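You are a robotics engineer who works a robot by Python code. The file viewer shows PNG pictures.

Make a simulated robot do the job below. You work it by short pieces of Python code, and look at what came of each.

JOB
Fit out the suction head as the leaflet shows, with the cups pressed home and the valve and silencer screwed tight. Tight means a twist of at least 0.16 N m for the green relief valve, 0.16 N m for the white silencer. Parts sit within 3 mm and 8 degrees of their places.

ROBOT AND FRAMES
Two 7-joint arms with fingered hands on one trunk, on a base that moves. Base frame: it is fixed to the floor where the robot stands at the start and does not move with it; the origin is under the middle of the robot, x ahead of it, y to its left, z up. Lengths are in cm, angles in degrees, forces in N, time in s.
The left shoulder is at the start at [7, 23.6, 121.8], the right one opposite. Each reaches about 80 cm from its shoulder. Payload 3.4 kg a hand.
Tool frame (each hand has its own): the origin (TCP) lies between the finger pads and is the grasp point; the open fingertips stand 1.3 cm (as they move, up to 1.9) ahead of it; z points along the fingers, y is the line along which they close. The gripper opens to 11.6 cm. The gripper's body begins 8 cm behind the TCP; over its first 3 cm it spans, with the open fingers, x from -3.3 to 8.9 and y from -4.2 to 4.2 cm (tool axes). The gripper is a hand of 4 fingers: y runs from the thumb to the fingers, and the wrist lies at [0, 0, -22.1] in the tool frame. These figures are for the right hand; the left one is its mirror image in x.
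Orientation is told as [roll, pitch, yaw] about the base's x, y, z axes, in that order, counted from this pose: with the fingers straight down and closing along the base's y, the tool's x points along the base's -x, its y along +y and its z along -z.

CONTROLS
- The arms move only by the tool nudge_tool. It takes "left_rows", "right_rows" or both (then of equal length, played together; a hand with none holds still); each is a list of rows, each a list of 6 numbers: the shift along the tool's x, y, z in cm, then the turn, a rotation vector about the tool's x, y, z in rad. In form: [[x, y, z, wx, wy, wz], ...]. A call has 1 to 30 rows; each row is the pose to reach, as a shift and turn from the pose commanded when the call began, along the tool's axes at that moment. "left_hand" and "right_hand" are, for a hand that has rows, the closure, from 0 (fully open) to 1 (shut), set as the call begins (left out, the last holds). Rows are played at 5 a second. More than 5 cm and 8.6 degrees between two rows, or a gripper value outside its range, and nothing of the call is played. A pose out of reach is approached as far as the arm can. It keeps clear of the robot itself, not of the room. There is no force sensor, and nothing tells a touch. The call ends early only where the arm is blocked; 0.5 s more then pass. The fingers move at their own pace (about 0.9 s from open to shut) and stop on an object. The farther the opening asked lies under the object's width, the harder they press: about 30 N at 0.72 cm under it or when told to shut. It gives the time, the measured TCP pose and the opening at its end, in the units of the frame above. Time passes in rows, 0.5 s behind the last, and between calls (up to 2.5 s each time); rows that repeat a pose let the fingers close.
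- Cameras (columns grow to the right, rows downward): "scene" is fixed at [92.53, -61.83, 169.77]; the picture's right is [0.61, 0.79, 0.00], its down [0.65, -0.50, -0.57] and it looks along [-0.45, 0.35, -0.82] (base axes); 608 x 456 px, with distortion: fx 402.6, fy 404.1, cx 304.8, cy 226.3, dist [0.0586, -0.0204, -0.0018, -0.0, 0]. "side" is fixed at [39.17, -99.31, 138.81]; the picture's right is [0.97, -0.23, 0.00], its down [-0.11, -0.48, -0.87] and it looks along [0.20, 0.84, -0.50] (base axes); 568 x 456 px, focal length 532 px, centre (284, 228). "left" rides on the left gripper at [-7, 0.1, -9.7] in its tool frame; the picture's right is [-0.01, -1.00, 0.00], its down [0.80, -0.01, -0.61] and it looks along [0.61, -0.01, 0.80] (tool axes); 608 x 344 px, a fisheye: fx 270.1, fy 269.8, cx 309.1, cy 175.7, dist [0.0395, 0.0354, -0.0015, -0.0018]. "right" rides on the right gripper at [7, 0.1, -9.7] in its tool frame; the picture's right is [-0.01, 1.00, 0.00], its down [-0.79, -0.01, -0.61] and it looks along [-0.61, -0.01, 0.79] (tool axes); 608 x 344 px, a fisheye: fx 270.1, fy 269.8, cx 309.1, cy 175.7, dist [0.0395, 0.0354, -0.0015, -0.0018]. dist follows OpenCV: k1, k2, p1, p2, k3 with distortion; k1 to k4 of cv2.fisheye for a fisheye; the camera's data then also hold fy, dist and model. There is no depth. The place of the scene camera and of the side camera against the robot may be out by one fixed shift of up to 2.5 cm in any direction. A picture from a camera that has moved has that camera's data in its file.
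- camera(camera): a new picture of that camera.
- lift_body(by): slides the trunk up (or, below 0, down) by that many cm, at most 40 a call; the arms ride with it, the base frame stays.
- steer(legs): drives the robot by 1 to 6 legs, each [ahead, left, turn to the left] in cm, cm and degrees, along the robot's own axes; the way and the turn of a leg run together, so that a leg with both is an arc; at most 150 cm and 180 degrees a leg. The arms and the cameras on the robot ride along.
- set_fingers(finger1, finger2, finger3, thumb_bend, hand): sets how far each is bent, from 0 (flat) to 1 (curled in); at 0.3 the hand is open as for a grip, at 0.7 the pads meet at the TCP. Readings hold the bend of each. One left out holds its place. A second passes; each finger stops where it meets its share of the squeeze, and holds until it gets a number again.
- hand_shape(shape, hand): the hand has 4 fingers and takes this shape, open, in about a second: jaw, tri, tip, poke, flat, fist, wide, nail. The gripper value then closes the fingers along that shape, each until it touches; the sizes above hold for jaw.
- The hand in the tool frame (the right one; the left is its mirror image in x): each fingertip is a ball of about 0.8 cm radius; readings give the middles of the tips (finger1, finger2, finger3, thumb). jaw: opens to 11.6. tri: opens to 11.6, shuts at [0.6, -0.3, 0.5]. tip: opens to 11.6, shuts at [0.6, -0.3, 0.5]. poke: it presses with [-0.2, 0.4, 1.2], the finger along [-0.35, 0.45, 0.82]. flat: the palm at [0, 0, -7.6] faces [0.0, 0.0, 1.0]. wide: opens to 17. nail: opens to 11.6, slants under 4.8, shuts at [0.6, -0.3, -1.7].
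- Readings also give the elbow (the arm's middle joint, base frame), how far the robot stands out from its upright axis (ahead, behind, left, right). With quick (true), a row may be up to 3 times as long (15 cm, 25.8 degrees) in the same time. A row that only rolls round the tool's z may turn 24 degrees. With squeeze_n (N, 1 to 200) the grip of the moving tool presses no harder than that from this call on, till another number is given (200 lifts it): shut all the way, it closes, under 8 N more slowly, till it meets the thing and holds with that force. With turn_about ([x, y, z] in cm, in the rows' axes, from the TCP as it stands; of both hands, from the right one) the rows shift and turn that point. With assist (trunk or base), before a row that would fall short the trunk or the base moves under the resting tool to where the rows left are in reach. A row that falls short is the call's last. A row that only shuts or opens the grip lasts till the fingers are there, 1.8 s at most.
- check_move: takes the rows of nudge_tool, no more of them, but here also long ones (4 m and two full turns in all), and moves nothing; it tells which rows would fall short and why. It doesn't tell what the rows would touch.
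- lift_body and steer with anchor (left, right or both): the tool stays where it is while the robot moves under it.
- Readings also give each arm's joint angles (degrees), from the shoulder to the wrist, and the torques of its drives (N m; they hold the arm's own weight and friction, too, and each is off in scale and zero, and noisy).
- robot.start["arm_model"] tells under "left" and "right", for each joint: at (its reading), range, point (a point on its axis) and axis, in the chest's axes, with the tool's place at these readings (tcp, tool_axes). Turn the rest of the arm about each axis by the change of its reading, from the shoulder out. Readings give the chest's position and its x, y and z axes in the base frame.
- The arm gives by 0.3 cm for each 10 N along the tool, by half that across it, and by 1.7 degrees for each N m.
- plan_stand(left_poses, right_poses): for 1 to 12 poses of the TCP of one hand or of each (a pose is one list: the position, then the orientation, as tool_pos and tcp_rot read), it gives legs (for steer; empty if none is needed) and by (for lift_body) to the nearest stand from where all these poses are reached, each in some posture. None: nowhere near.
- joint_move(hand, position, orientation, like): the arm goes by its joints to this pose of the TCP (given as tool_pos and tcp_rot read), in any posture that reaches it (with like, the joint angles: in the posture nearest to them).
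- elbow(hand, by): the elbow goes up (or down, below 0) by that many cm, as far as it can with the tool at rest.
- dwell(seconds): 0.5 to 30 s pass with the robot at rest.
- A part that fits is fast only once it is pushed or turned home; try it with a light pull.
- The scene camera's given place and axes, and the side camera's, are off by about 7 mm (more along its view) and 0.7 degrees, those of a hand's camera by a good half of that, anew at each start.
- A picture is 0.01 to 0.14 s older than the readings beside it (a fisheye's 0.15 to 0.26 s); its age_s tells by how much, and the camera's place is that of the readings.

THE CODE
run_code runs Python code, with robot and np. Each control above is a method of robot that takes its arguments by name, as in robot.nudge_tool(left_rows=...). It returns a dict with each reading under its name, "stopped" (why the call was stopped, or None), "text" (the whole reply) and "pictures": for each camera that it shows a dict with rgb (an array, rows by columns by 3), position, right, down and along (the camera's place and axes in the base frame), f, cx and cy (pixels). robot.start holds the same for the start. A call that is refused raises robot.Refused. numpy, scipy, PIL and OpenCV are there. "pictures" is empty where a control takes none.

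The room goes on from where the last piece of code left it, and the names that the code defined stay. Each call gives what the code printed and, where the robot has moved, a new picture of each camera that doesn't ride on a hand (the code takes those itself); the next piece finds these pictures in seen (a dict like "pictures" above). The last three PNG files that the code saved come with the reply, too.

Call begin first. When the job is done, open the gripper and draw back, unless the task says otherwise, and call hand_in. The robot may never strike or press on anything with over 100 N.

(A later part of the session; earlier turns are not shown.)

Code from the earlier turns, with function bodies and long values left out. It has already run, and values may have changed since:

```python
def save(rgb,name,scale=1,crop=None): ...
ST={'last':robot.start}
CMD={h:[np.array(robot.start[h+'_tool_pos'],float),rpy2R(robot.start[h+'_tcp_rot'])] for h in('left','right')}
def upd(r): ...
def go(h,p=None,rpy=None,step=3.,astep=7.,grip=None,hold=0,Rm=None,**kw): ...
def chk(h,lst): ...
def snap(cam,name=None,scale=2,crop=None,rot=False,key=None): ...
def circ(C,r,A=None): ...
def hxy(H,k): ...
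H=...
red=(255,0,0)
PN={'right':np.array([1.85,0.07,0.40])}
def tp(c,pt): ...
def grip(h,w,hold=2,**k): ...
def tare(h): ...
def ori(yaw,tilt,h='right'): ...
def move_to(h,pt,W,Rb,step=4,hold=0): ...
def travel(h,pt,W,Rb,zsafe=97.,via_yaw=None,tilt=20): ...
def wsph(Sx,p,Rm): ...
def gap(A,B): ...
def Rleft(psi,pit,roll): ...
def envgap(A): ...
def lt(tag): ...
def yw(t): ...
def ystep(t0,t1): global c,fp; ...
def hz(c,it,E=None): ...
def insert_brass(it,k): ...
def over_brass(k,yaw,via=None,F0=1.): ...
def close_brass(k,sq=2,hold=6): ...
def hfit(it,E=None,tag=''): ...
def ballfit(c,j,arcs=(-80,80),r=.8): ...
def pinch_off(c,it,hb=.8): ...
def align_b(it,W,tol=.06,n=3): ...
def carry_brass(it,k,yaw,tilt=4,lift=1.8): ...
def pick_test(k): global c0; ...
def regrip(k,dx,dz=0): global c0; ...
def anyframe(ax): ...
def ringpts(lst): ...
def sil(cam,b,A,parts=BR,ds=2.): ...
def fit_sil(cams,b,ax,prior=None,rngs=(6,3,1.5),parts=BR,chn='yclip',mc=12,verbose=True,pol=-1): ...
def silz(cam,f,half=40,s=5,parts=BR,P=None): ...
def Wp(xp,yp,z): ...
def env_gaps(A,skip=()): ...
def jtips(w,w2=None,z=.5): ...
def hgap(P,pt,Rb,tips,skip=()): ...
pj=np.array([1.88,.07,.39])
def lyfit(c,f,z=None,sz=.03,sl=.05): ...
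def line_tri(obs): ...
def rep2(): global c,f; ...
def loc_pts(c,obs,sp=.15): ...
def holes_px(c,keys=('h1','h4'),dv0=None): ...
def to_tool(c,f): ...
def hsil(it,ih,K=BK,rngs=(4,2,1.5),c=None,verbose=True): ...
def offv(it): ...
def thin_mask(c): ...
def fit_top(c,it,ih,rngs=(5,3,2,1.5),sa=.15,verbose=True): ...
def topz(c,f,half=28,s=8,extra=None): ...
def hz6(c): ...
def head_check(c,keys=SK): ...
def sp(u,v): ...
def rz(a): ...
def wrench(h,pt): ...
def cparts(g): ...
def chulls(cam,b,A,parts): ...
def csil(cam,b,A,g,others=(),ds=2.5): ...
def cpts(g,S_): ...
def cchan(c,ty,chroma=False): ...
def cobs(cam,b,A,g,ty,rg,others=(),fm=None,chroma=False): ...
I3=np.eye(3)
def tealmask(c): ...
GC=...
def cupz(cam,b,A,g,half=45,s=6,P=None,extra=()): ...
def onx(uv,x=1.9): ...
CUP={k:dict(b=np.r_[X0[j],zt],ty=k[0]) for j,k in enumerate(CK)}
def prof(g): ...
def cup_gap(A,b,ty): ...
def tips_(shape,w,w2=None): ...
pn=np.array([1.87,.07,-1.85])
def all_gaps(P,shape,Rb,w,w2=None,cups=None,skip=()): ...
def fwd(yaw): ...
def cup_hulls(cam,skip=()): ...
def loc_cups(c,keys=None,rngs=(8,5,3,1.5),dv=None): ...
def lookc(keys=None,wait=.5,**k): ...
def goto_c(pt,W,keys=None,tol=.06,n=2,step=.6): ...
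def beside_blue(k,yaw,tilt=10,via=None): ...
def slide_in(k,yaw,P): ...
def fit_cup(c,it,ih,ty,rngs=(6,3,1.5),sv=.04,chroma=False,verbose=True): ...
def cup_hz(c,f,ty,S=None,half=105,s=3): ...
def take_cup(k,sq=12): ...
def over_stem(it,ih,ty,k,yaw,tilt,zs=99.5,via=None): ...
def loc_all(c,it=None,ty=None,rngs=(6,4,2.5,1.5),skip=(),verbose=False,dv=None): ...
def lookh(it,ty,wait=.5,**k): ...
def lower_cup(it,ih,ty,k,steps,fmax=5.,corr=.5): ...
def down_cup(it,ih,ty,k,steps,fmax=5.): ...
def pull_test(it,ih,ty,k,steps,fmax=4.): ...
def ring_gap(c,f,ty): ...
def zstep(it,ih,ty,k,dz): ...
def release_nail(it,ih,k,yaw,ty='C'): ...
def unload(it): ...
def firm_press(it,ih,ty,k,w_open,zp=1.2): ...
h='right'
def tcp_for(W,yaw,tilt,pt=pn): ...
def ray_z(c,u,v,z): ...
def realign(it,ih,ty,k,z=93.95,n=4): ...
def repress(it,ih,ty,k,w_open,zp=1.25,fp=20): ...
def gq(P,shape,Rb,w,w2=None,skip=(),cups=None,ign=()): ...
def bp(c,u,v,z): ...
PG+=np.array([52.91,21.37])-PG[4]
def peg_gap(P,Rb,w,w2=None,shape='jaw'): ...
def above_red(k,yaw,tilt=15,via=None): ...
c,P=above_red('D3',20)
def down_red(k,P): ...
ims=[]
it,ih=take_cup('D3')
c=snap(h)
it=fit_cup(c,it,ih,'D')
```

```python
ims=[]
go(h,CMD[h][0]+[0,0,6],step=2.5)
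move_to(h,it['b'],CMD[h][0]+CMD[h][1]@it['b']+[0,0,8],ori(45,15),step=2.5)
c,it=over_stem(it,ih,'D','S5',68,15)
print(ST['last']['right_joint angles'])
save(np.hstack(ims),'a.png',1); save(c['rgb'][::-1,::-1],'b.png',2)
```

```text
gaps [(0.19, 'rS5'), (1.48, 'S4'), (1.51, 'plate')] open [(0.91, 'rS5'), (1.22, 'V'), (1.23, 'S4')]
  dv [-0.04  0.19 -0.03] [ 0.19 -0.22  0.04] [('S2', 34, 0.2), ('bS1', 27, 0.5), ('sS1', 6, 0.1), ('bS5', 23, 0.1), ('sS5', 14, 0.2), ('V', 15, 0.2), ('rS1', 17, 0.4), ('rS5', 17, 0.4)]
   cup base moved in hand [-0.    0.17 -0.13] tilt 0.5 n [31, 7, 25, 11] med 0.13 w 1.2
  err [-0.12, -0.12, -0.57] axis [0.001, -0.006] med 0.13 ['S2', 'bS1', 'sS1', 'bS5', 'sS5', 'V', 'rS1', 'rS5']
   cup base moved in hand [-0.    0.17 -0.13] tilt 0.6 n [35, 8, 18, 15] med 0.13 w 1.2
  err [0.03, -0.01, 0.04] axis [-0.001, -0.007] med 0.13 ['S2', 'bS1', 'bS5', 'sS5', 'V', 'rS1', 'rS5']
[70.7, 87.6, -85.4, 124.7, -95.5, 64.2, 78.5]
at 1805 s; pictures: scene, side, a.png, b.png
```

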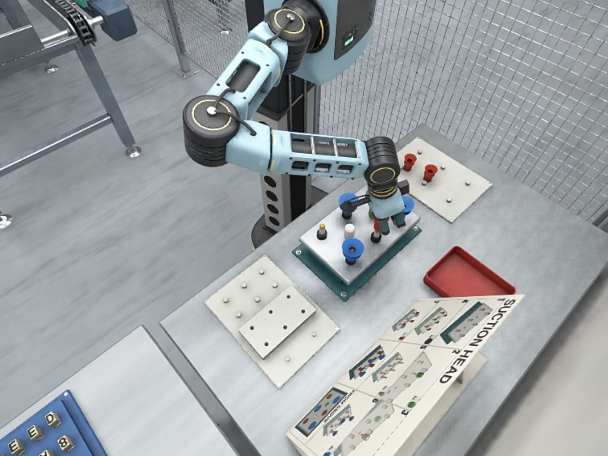

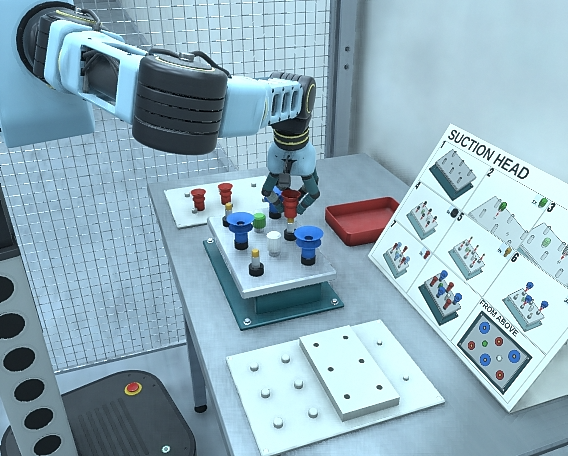

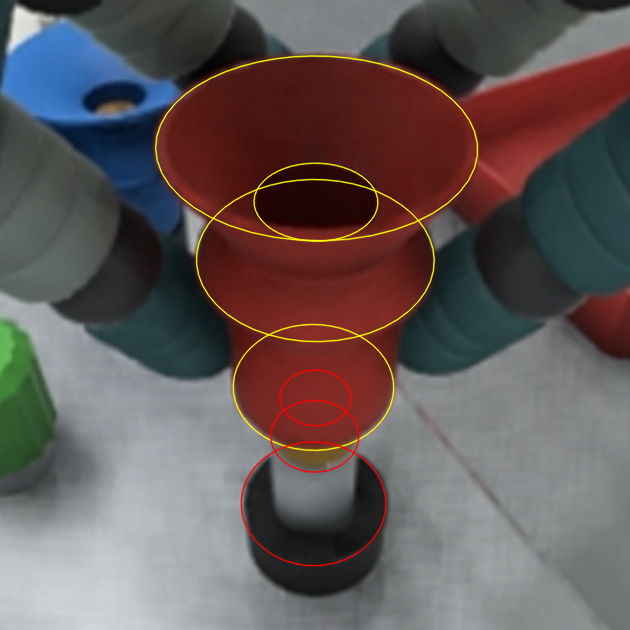

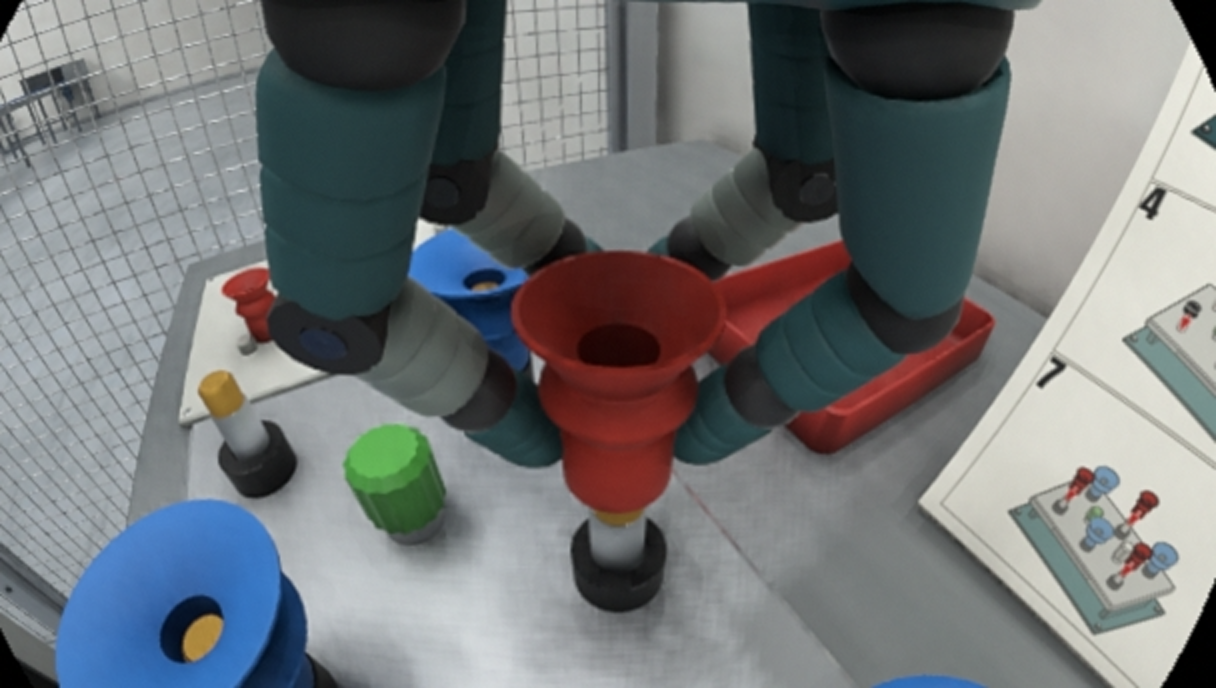

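```python
tare(h); go(h,CMD[h][0]+[0,0,-.65],step=.25)
c,it,ok=down_cup(it,ih,'D','S5',[.35]*6+[.3,.2]+[.15]*4,fmax=8)
print(ok,'gap',ring_gap(c,it,'D'))
save(cup_hz(c,it,'D',hxy(H,'S5')),'a.png',1)
```

```text
base [-0.01 -0.09  2.37] cmdz 2.53 F [ 0.3 -0.2 -0.8] in hand [-0.01  0.17 -0.11] axis [ 0. -0.] w 1.2
  base [-0.06 -0.11  2.08] cmdz 2.16 F [ 0.1 -0.5  0.9] in hand [-0.01  0.17 -0.12] axis [ 0. -0.] w 1.21
  base [-0.06 -0.16  1.68] cmdz 1.82 F [ 0.2  0.5 -1.3] in hand [-0.02  0.18 -0.11] axis [-0.02 -0.  ] w 1.19
  base [-0.07 -0.17  1.31] cmdz 1.46 F [ 0.6  0.2 -1.1] in hand [-0.01  0.18 -0.13] axis [-0.02 -0.  ] w 1.19
  base [-0.07 -0.16  0.94] cmdz 1.13 F [ 0.6  0.2 -1.4] in hand [ 0.02  0.18 -0.14] axis [-0.02  0.  ] w 1.19
  base [ 0.01 -0.16  0.73] cmdz 0.78 F [ 0.5  0.3 -1.3] in hand [ 0.04  0.18 -0.16] axis [-0.01  0.01] w 1.2
  base [-0.09 -0.21  0.35] cmdz 0.49 F [ 0.6  0.2 -1.2] in hand [ 0.05  0.17 -0.18] axis [-0.02  0.01] w 1.2
  base [-0.23 -0.41  0.27] cmdz 0.31 F [ 0.1 -0.6  1. ] in hand [ 0.27  0.17 -0.35] axis [-0.01  0.04] w 1.2
  base [-0.13 -0.36  0.25] cmdz 0.27 F [-0.3 -0.8 -1.6] in hand [ 0.16  0.2  -0.31] axis [0.   0.02] w 1.2
  base [-0.11 -0.33  0.23] cmdz 0.11 F [ 0.1 -0.9 -4.4] in hand [ 0.16  0.19 -0.31] axis [0.01 0.02] w 1.27
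  base [-0.08 -0.37  0.2 ] cmdz -0.04 F [ 0.2 -1.  -9.6] in hand [ 0.19  0.15 -0.39] axis [0.   0.03] w 1.29
False gap 0.08029903987117559
at 1814 s; pictures: scene, side, a.png
```

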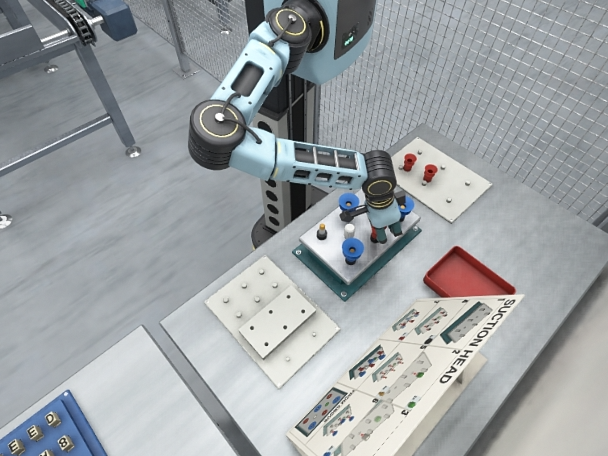

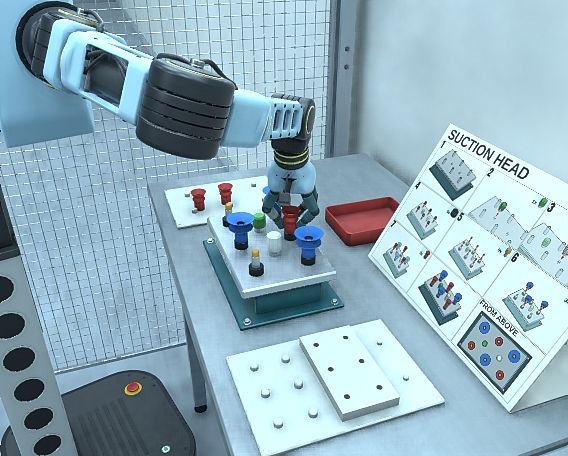

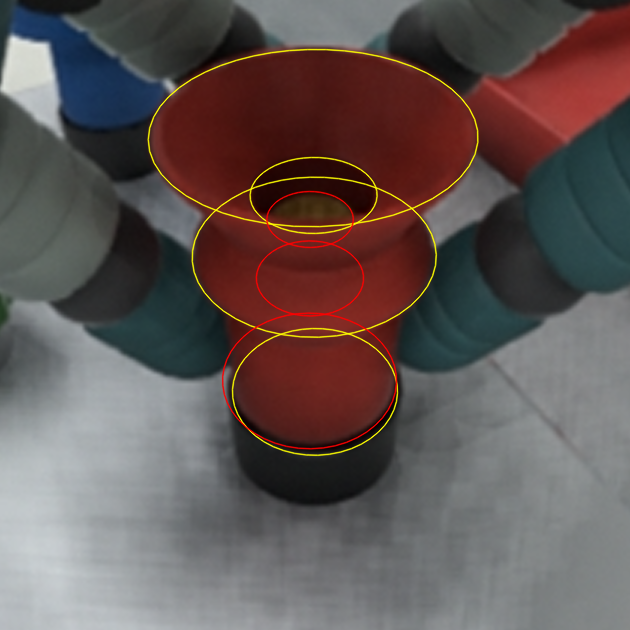

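```python
def press_pull(it,ih,ty,k,fp=19):
    go(h,grip=1.,hold=3,squeeze_n=30); print(ST['last']['right_fingertips'])
    for dz in[-.15]*7:
        c,it,F=zstep(it,ih,ty,k,dz)
        if F[2]<-fp: break
    g0=ring_gap(c,it,ty); ims.append(cup_hz(c,it,ty)); go(h,CMD[h][0]+[0,0,-F[2]*.03],hold=0)
    for dz in[.15]*6:
        c,it,F=zstep(it,ih,ty,k,dz)
        if F[2]>6: break
    g1=ring_gap(c,it,ty); print('GAP pushed %.2f pulled %.2f at %.1f N'%(g0,g1,F[2])); ims.append(cup_hz(c,it,ty))
    go(h,CMD[h][0]-[0,0,.35],hold=0); return c,it,(g1-g0<.08 and F[2]>5)
ims=[]
c,it,ok=press_pull(it,ih,'D','S5')
print(ok); save(np.hstack(ims),'a.png',1)
```

```text
[[1.84, 1.64, 0.36], [-1.87, 0.28, 0.4], [-1.92, -0.68, 0.43], [1.85, -1.55, 0.34]]
  dz -0.15 gap 0.092 base z 0.21 F [ -0.2  -1.2 -10.6] in hand [ 0.16  0.19 -0.5 ] w 1.33
  dz -0.15 gap 0.082 base z 0.20 F [ -1.2  -1.4 -14.2] in hand [ 0.14  0.2  -0.53] w 1.34
  dz -0.15 gap nan base z 0.40 F [ -0.8  -1.  -17.7] in hand [ 0.36  0.17 -0.74] w 1.34
  dz -0.15 gap 0.097 base z 0.14 F [ -1.   -0.9 -19.8] in hand [ 0.14  0.21 -0.62] w 1.37
  dz 0.15 gap 0.098 base z 0.25 F [-0.5 -1.6 -2.2] in hand [ 0.13  0.19 -0.56] w 1.36
  dz 0.15 gap 0.071 base z 0.28 F [-0.8 -2.8  3.4] in hand [ 0.13  0.2  -0.54] w 1.36
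  dz 0.15 gap 0.080 base z 0.27 F [ 0.4 -1.8  6.4] in hand [ 0.14  0.2  -0.5 ] w 1.35
GAP pushed 0.10 pulled 0.08 at 6.4 N
True
at 1820 s; pictures: scene, side, a.png
```

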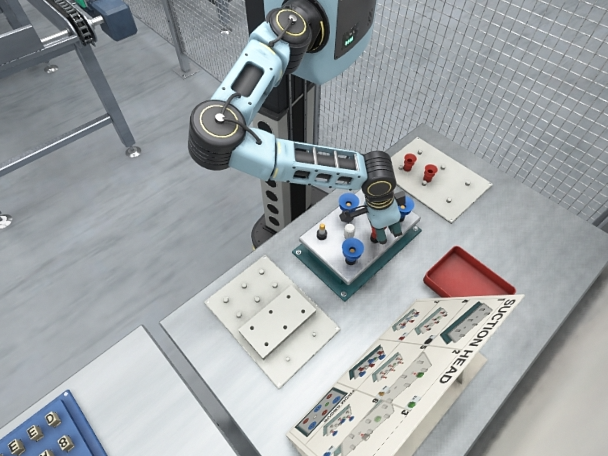

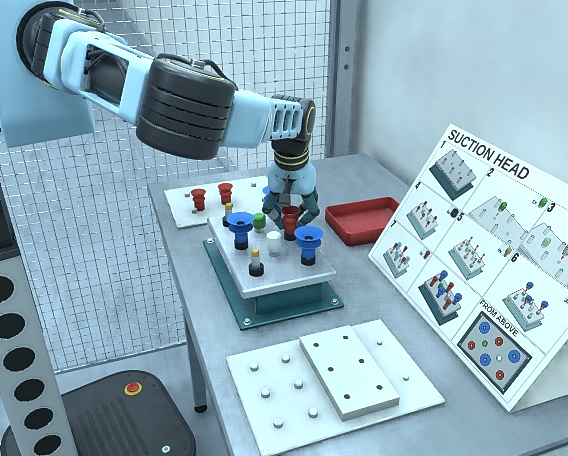

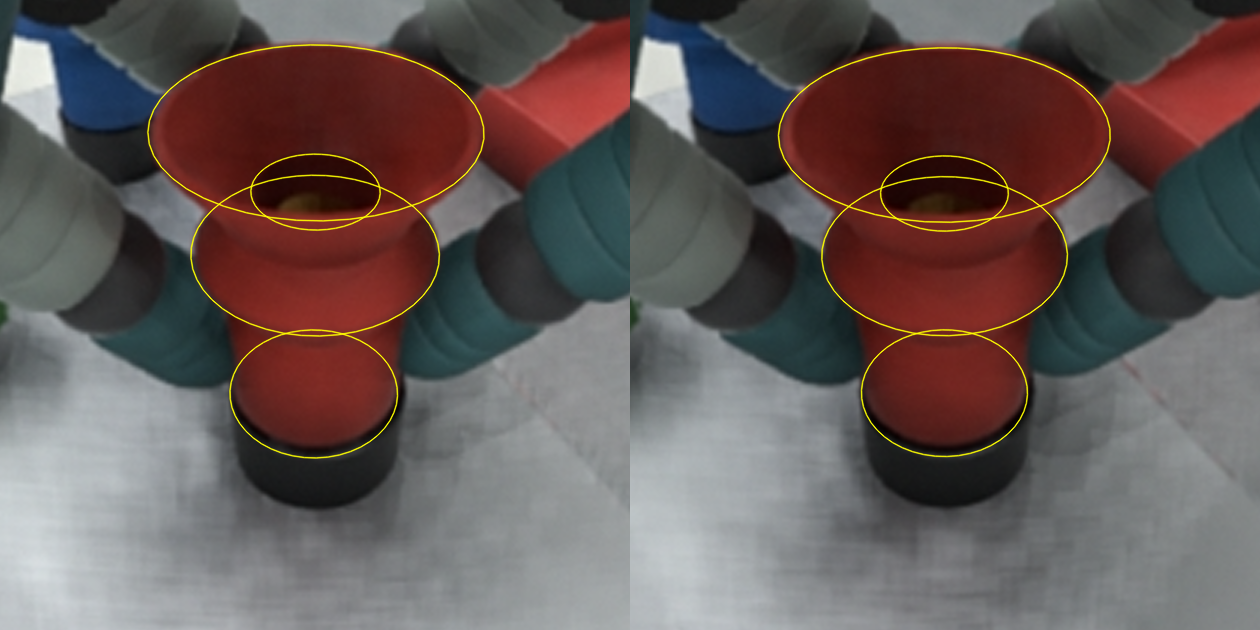

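```python
def release_jaw(it,k,ty='D'):
    unload(it); grip(h,4.5,hold=4,squeeze_n=20); CUP[k]=dict(b=np.r_[hxy(H,k),90.53],ty=ty); tare(h)
    c=lookh(None,None); e=np.r_[hxy(H,k),0]-tp(c,pj); print('pinch at',(-e).round(2),'med %.2f'%c['med']); e[2]=0
    if np.linalg.norm(e)<.5: go(h,CMD[h][0]+e*.7+[0,0,.4],hold=0)
    go(h,CMD[h][0]+[0,0,4.5],step=.8,hold=0); print('F',wrench(h,pj)[0].round(1)); c=lookh(None,None,verbose=True)
    go(h,CMD[h][0]+[0,0,4],step=1.5,hold=0); return c
c=release_jaw(it,'S5')
save(cupz(c,CUP['S5']['b'],I3,GC['D'],half=60,s=6,extra=[(circ(np.r_[hxy(H,'S5'),z],1.29),red) for z in (89.17,90.5)]),'a.png',1)
cs=snap('side'); save(cs['rgb'],'b.png',6,crop=(200,170,360,300))
```

```text
pinch at [ 0.14 -0.1  91.3 ] med 0.18
F [-0.5 -0.1  0.8]
  dv [-0.03  0.02 -0.16] [ 0.34 -0.    0.  ] [('S4', 13, 0.1), ('S2', 35, 0.1), ('S5', 34, 0.2), ('bS1', 28, 0.8), ('sS1', 5, 0.1), ('V', 14, 0.6), ('rS1', 17, 0.4), ('rS5', 11, 0.4)]
at 1826 s; pictures: scene, side, a.png, b.png
```

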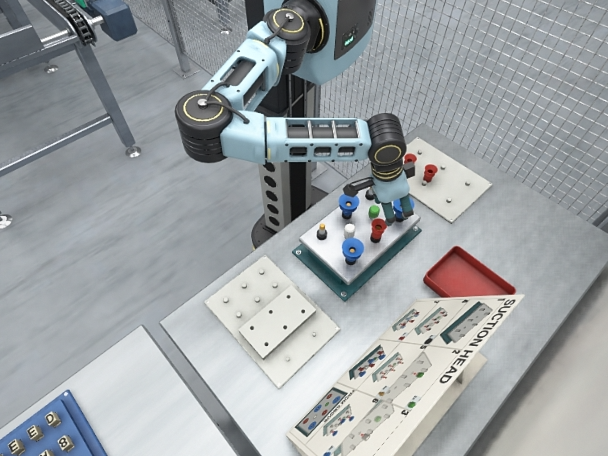

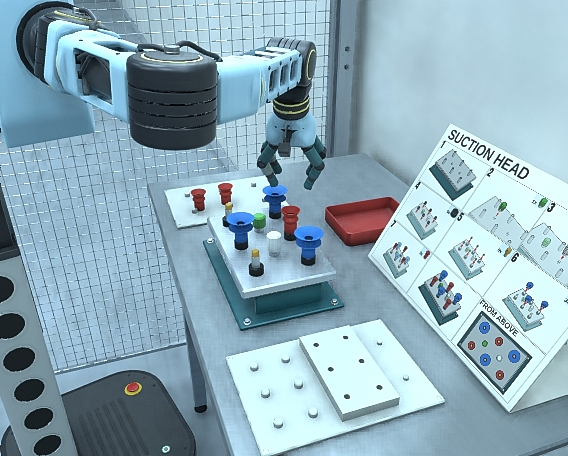

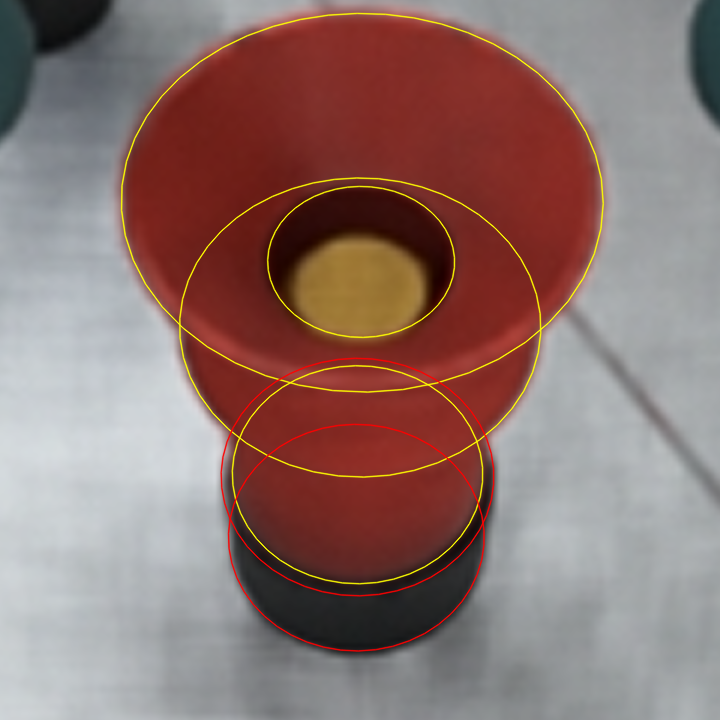

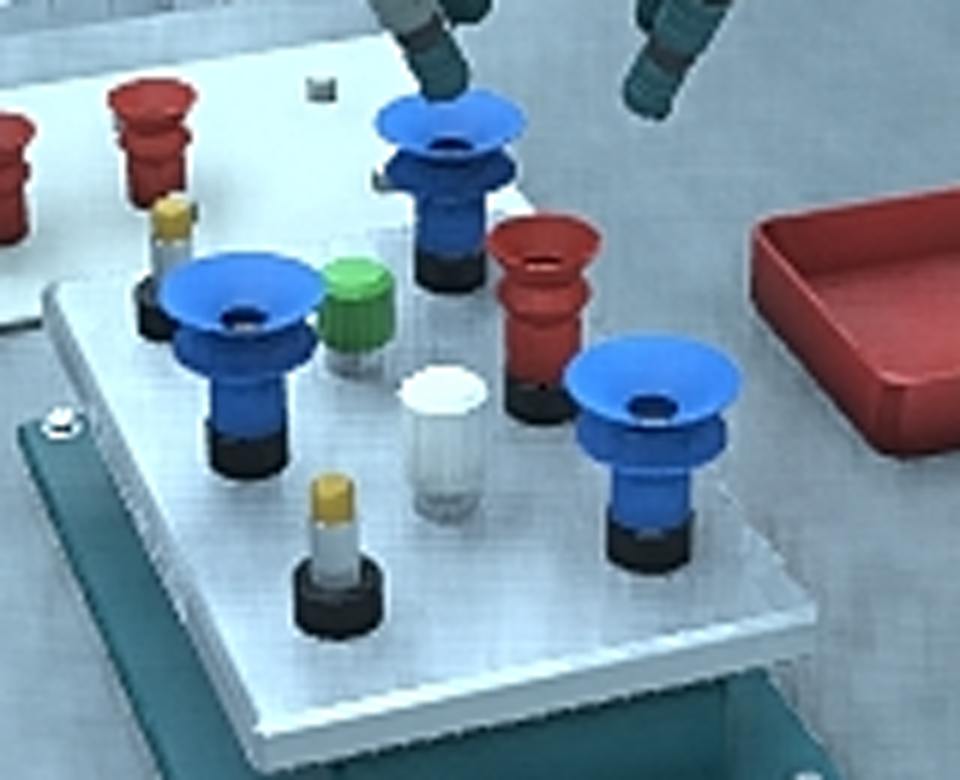

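```python
move_to(h,pj,[56,0,102],ori(135,15),step=3)
chk(h,[tcp_for([46.78,12.83,100],200,15,pj),tcp_for(CUP['D1']['b']+[0,0,1.15],200,15,pj),tcp_for([46.78,12.83,100],200,15,pj),tcp_for([54,-6,101],215,15,pj),tcp_for(np.r_[hxy(H,'S3'),101],230,15,pj),tcp_for(np.r_[hxy(H,'S3'),91],230,15,pj)])
print(ST['last']['right_joint angles'],ST['last']['right_elbow'])
for dz in (0,3,6,9):
    print(dz,all_gaps(CUP['D1']['b']+[0,0,1.2+dz],'jaw',ori(202,15),4.5,skip=('D1',))[:3],peg_gap(CUP['D1']['b']+[0,0,1.2+dz],ori(202,15),4.5))
```

```text
every row is in reach
right fingertips at the last pose, as now bent (base frame): [[55.8, -26.7, 90.8], [53.4, -29.5, 91.8], [48.8, -25.7, 91.8], [51.1, -22.8, 90.8]]
[77.9, 58.0, -77.8, 123.0, -82.7, 85.8, 39.0] [52.57, -32.56, 121.87]
0 [(3.23, 'D2'), (8.58, 'plate'), (9.06, 'foot')] (1.5, 0.29)
3 [(4.15, 'D2'), (9.04, 'plate'), (10.48, 'foot')] (3.25, 3.29)
6 [(4.95, 'D2'), (10.25, 'plate'), (12.05, 'column')] (5.95, 6.29)
9 [(6.8, 'D2'), (11.69, 'plate'), (13.62, 'column')] (8.82, 9.29)
at 1829 s; pictures: scene, side
```

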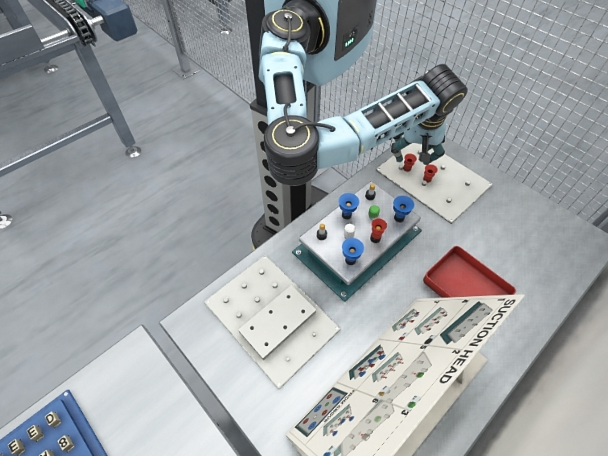

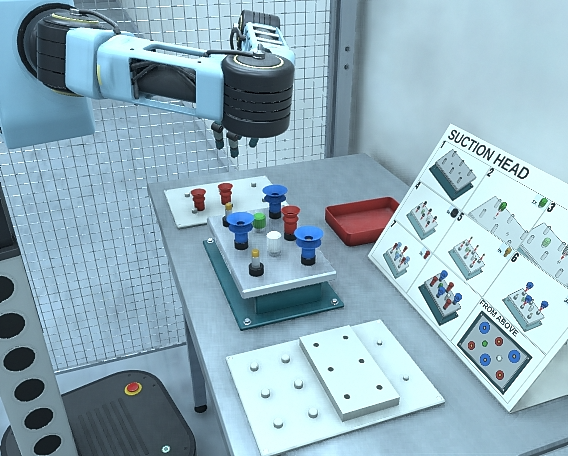

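```python
c,P=above_red('D1',203)
im1=c['rgb'][::-1,::-1]
c=down_red('D1',P)
print(ST['last']['right_joint angles'],ST['last']['right_fingertips'])
save(np.vstack([im1,c['rgb'][::-1,::-1]]),'b.png',1.5); save(cupz(c,CUP['D1']['b'],I3,GC['D'],half=90,s=3,extra=[(circ(np.r_[g,83.68],.63),red) for g in PG]),'a.png',1)
```

```text
err [0.42, 0.09, 0.11] med 0.12 [('D1', 116)]
  err [-0.05, 0.05, 0.02] med 0.12 [('D1', 122)]
  at [-0.05 -0.02  2.21] F [ 0.1 -0.1  0.9] med 0.13
  at [-0.01  0.01  0.11] F [ 0.1 -0.2  0.8] med 0.13
  err [0.01, -0.01, -0.13] med 0.13 [('D1', 83), ('D2', 91)]
  err [0.05, -0.01, 0.02] med 0.13 [('D1', 87), ('D2', 94)]
  err [-0.03, -0.02, 0.08] med 0.12 [('D1', 75), ('D2', 98)]
[65.6, 18.0, -96.9, 96.6, -100.2, 82.3, -13.0] [[1.92, 2.37, 0.5], [-1.96, 2.46, 0.51], [-1.9, -2.44, 0.46], [1.94, -2.51, 0.54]]
at 1842 s; pictures: scene, side, b.png, a.png
```

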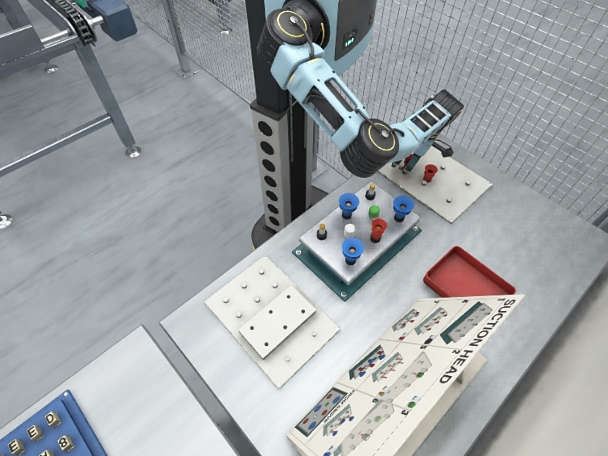

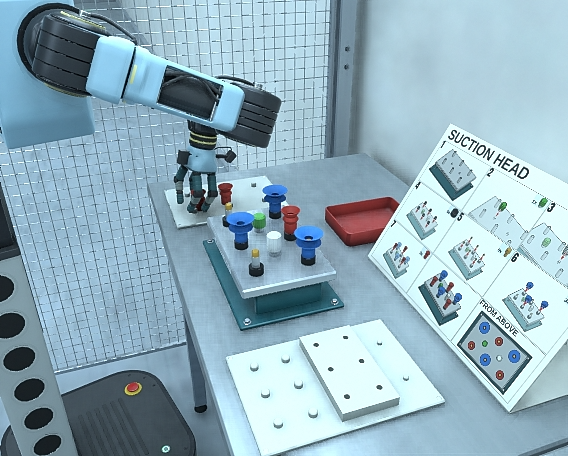

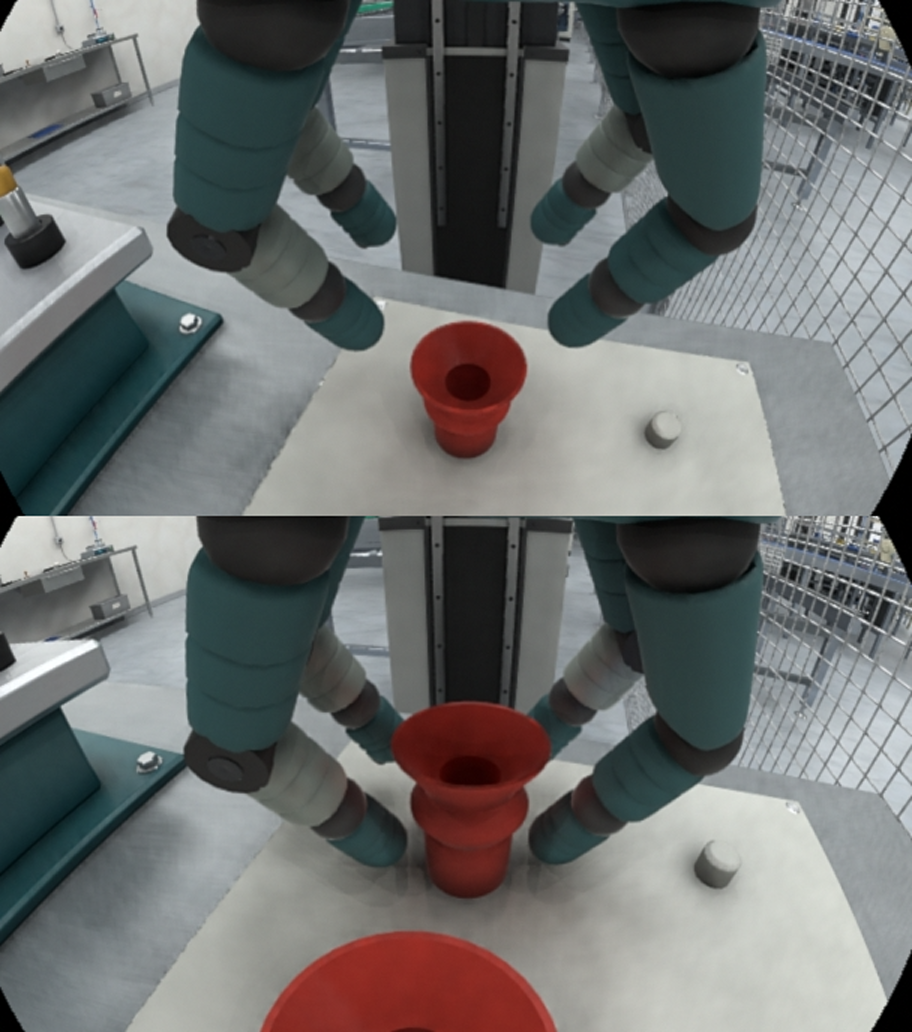

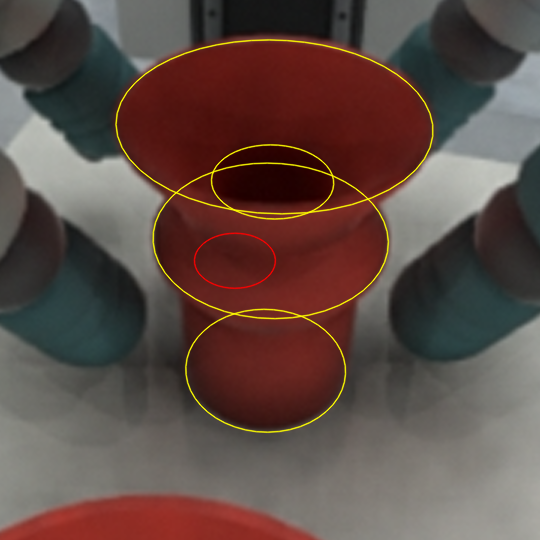

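```python
ims=[]
go(h,CMD[h][0]+[0,0,.15],hold=0); c=lookc(dv=c['dv']); print((tp(c,pj)-CUP['D1']['b']).round(2))
it,ih=take_cup('D1')
assert np.linalg.norm((it['b']-ih['b'])[[0]])<.15 and it['med']<.3
c,it=over_stem(it,ih,'D','S3',230,15)
print(ST['last']['right_joint angles'])
save(np.hstack(ims),'a.png',1); save(c['rgb'][::-1,::-1],'b.png',2)
```

```text
[ 0.07 -0.04  1.28]
   cup base moved in hand [-0.    0.15 -0.13] tilt 1.2 n [13, 9, 39, 0] med 0.11 w 1.29
[[1.97, 1.74, 0.4], [-1.9, 0.45, 0.39], [-1.77, -0.6, 0.32], [2.05, -1.55, 0.37]]
   cup base moved in hand [-0.01  0.15 -0.14] tilt 1.5 n [35, 10, 45, 1] med 0.13 w 1.29
gaps [(0.25, 'rS3'), (1.51, 'plate'), (1.65, 'S2')] open [(0.99, 'rS3'), (1.42, 'S2'), (1.48, 'plate')]
  dv [ 0.02  0.07 -0.07] [-0.53  0.34  0.04] [('S2', 12, 0.2), ('S6', 16, 0.2), ('bS3', 19, 0.2), ('sS3', 13, 0.2), ('rS3', 17, 0.2)]
   cup base moved in hand [ 0.01  0.15 -0.09] tilt 0.6 n [28, 10, 49, 13] med 0.13 w 1.14
  err [-0.03, -0.09, -0.4] axis [-0.019, 0.036] med 0.10 ['S2', 'S6', 'bS3', 'sS3', 'rS3']
   cup base moved in hand [ 0.01  0.15 -0.11] tilt 0.7 n [35, 10, 49, 16] med 0.13 w 1.14
  err [0.02, 0.05, -0.06] axis [-0.018, 0.038] med 0.13 ['S2', 'S6', 'bS3', 'sS3', 'rS3']
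   cup base moved in hand [ 0.02  0.15 -0.1 ] tilt 0.7 n [35, 11, 50, 21] med 0.13 w 1.14
  err [0.01, 0.04, -0.06] axis [-0.018, 0.038] med 0.13 ['S2', 'S6', 'bS3', 'sS3', 'rS3']
[67.7, 99.5, -85.7, 136.0, -99.8, 91.1, -82.1]
at 1856 s; pictures: scene, side, a.png, b.png
```

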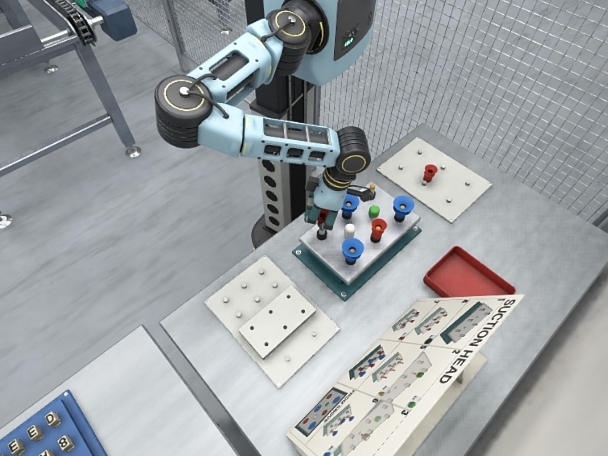

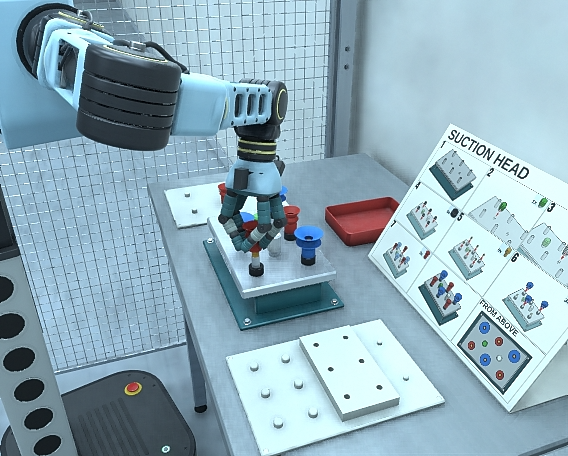

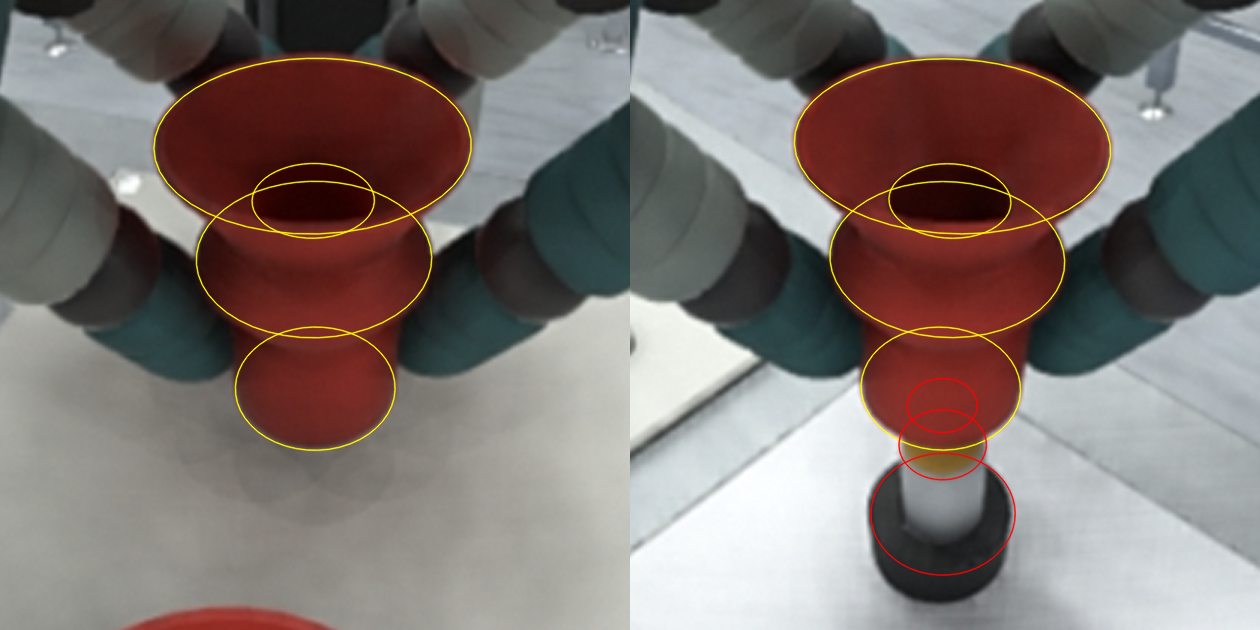

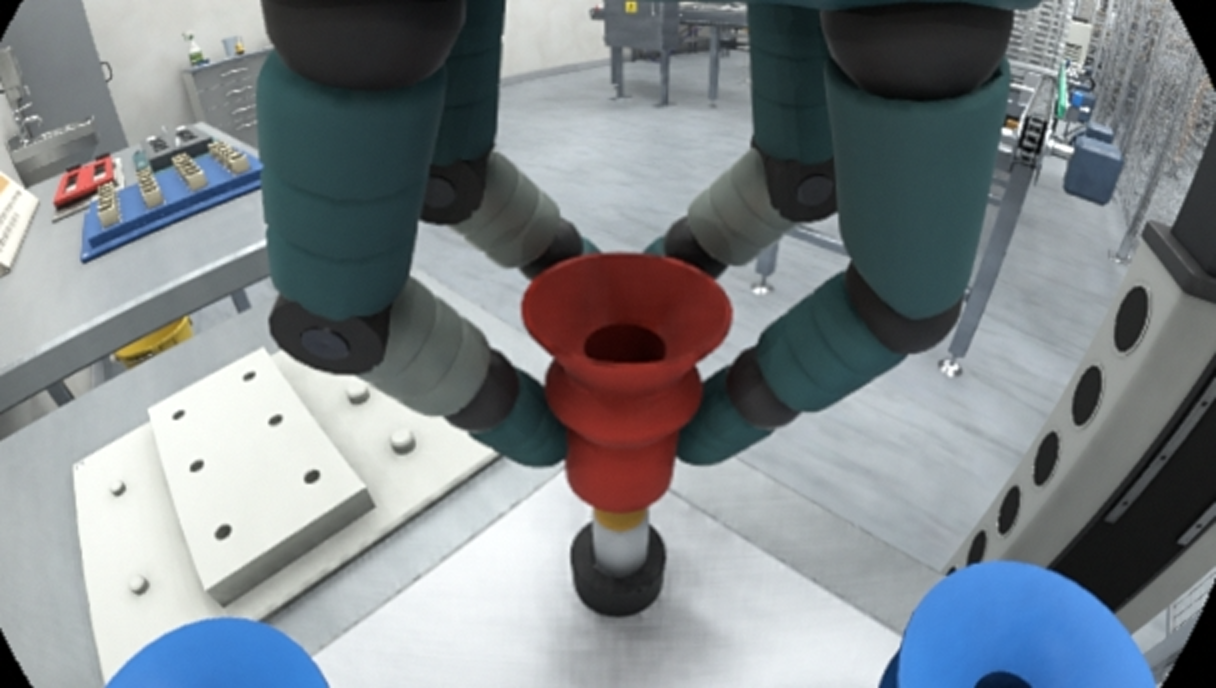

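```python
c,it=realign(it,ih,'D','S3')
tare(h); go(h,CMD[h][0]+[0,0,-.7],step=.25)
c,it,ok=down_cup(it,ih,'D','S3',[.35]*6+[.3,.2]+[.15]*4,fmax=6)
print(ok,'gap',ring_gap(c,it,'D'))
save(cup_hz(c,it,'D',hxy(H,'S3')),'a.png',1)
```

```text
cup base moved in hand [ 0.01  0.17 -0.11] tilt 0.7 n [33, 9, 50, 20] med 0.12 w 1.18
  err [-0.05, -0.0, -0.05] axis [0.035, 0.005] med 0.13
  base [ 0.07 -0.13  2.5 ] cmdz 2.55 F [ 0.2 -0.2 -1.5] in hand [ 0.01  0.17 -0.12] axis [ 0.03 -0.  ] w 1.18
  base [0.03 0.04 2.05] cmdz 2.21 F [ 0.1  0.  -1.4] in hand [ 0.01  0.17 -0.12] axis [ 0.03 -0.01] w 1.18
  base [0.15 0.06 1.66] cmdz 1.86 F [ 0.2 -0.1 -1.2] in hand [ 0.01  0.17 -0.12] axis [ 0.02 -0.01] w 1.18
  base [ 0.08 -0.01  1.35] cmdz 1.51 F [ 0.2  0.  -1.3] in hand [ 0.01  0.17 -0.12] axis [ 0.03 -0.01] w 1.18
  base [0.07 0.05 0.98] cmdz 1.16 F [ 0.2  0.  -1. ] in hand [ 0.07  0.17 -0.14] axis [ 0.01 -0.03] w 1.19
  base [0.11 0.1  0.65] cmdz 0.81 F [ 0.2  0.1 -0.9] in hand [ 0.06  0.18 -0.14] axis [ 0.02 -0.01] w 1.19
  base [0.03 0.   0.35] cmdz 0.52 F [ 0.2 -0.1 -1.5] in hand [ 0.04  0.17 -0.14] axis [ 0.02 -0.01] w 1.19
  base [0.14 0.12 0.14] cmdz 0.32 F [ 0.   0.2 -1.6] in hand [ 0.05  0.17 -0.15] axis [ 0.02 -0.01] w 1.19
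  base [0.16 0.12 0.09] cmdz 0.18 F [ 0.3  0.4 -0.9] in hand [ 0.04  0.18 -0.14] axis [ 0.02 -0.01] w 1.19
  base [0.11 0.04 0.11] cmdz 0.02 F [ 0.2  0.2 -5. ] in hand [ 0.03  0.17 -0.18] axis [ 0.   -0.01] w 1.22
  base [ 0.05 -0.    0.15] cmdz -0.09 F [ 0.7  1.9 -8.5] in hand [-0.    0.19 -0.25] axis [ 0.   -0.01] w 1.28
False gap 0.09182836416835372
at 1865 s; pictures: scene, side, a.png
```

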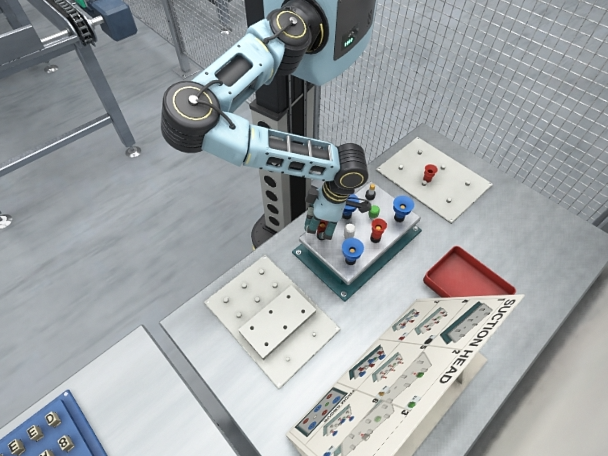

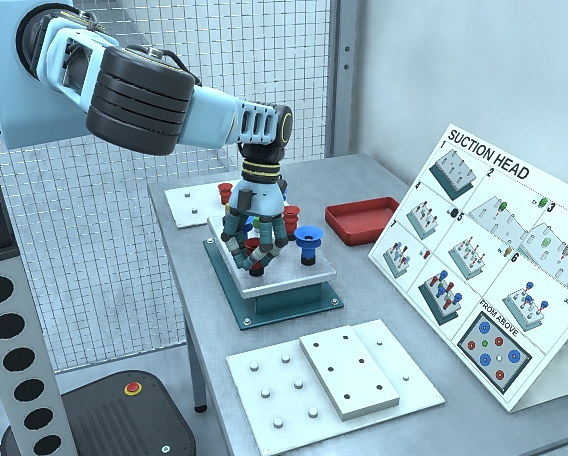

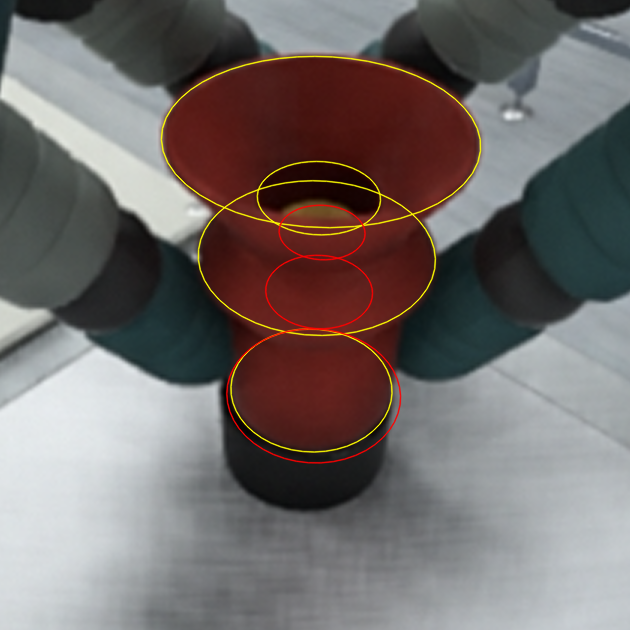

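```python
ims=[]
c,it,ok=press_pull(it,ih,'D','S3')
print(ok); save(np.hstack(ims),'a.png',1)
```

```text
[[1.88, 1.66, 0.41], [-1.9, 0.45, 0.39], [-1.9, -0.5, 0.39], [1.71, -1.48, 0.25]]
  dz -0.15 gap 0.100 base z 0.10 F [  1.6   1.8 -10.8] in hand [-0.02  0.17 -0.31] w 1.3
  dz -0.15 gap 0.081 base z 0.10 F [  1.    3.2 -14.2] in hand [-0.04  0.17 -0.34] w 1.3
  dz -0.15 gap 0.090 base z 0.22 F [  0.9   3.8 -17.4] in hand [-0.04  0.18 -0.38] w 1.31
  dz -0.15 gap 0.091 base z 0.06 F [  1.4   2.3 -18.2] in hand [-0.08  0.2  -0.45] w 1.34
  dz -0.15 gap 0.108 base z 0.12 F [  1.2   3.4 -20.4] in hand [-0.14  0.22 -0.5 ] w 1.38
  dz 0.15 gap 0.086 base z 0.13 F [-1.7 -1.   0.4] in hand [-0.1   0.24 -0.5 ] w 1.3
  dz 0.15 gap 0.107 base z 0.16 F [-0.3 -1.1  5. ] in hand [-0.09  0.24 -0.49] w 1.3
  dz 0.15 gap 0.116 base z 0.13 F [ 0.9 -1.3  8. ] in hand [-0.09  0.24 -0.46] w 1.34
GAP pushed 0.11 pulled 0.12 at 8.0 N
True
at 1872 s; pictures: scene, side, a.png
```

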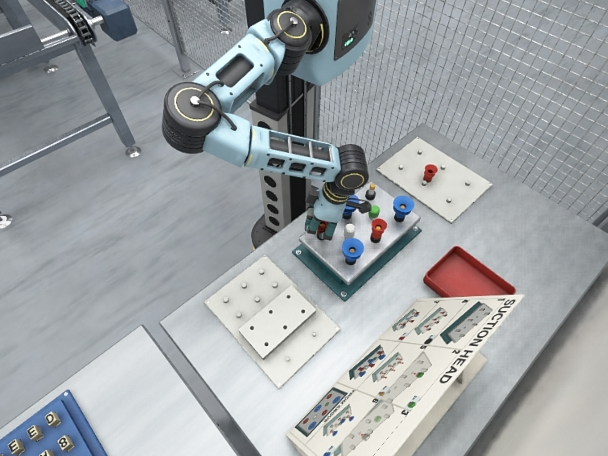

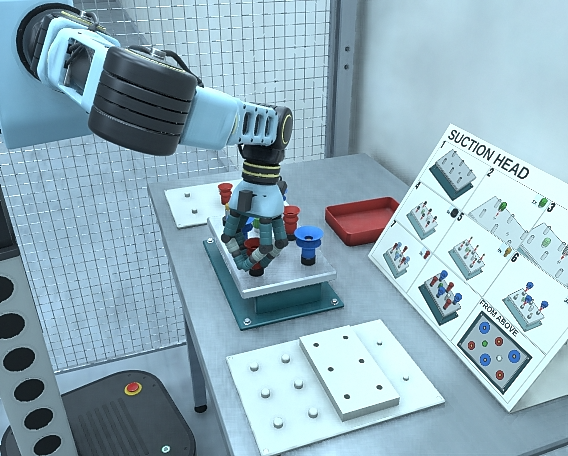

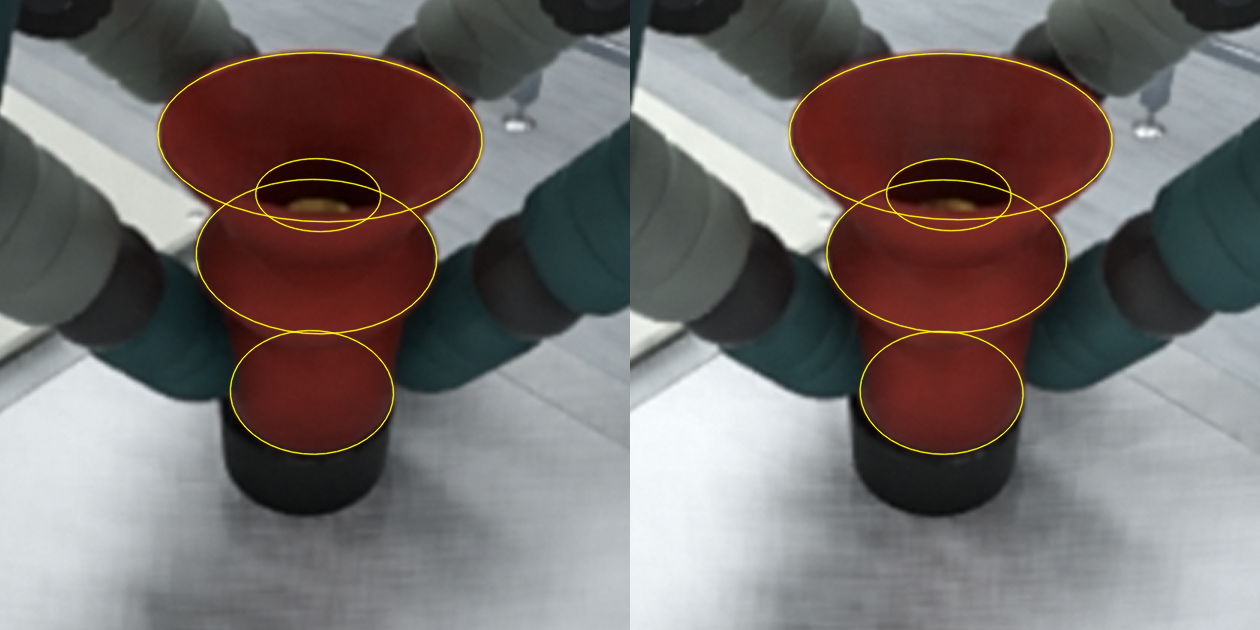

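```python
c=release_jaw(it,'S3')
im0=cupz(c,CUP['S3']['b'],I3,GC['D'],half=60,s=5,extra=[(circ(np.r_[hxy(H,'S3'),z],1.29),red) for z in (89.17,90.5)])
print(CMD[h][0]+CMD[h][1]@pj)
move_to(h,pj,[56,-8,102],ori(165,15),step=3)
c,P=above_red('D2',105)
print(ST['last']['right_joint angles'])
save(im0,'a.png',1); save(c['rgb'][::-1,::-1],'b.png',1.5)
```

```text
pinch at [-0.02  0.17 91.29] med 0.15
F [-0.2 -0.4 -0.7]
  dv [-0.01  0.05 -0.07] [-0.01 -0.01 -0.08] [('S2', 8, 0.2), ('S6', 13, 0.1), ('S3', 35, 0.1), ('rS3', 9, 0.5)]
[ 53.35 -24.8  100.39]
  err [0.25, -0.04, 0.17] med 0.11 [('D2', 125)]
  err [0.04, 0.03, 0.01] med 0.11 [('D2', 126)]
[71.4, 28.3, -94.0, 104.6, -107.4, 67.1, 82.5]
at 1886 s; pictures: scene, side, a.png, b.png
```

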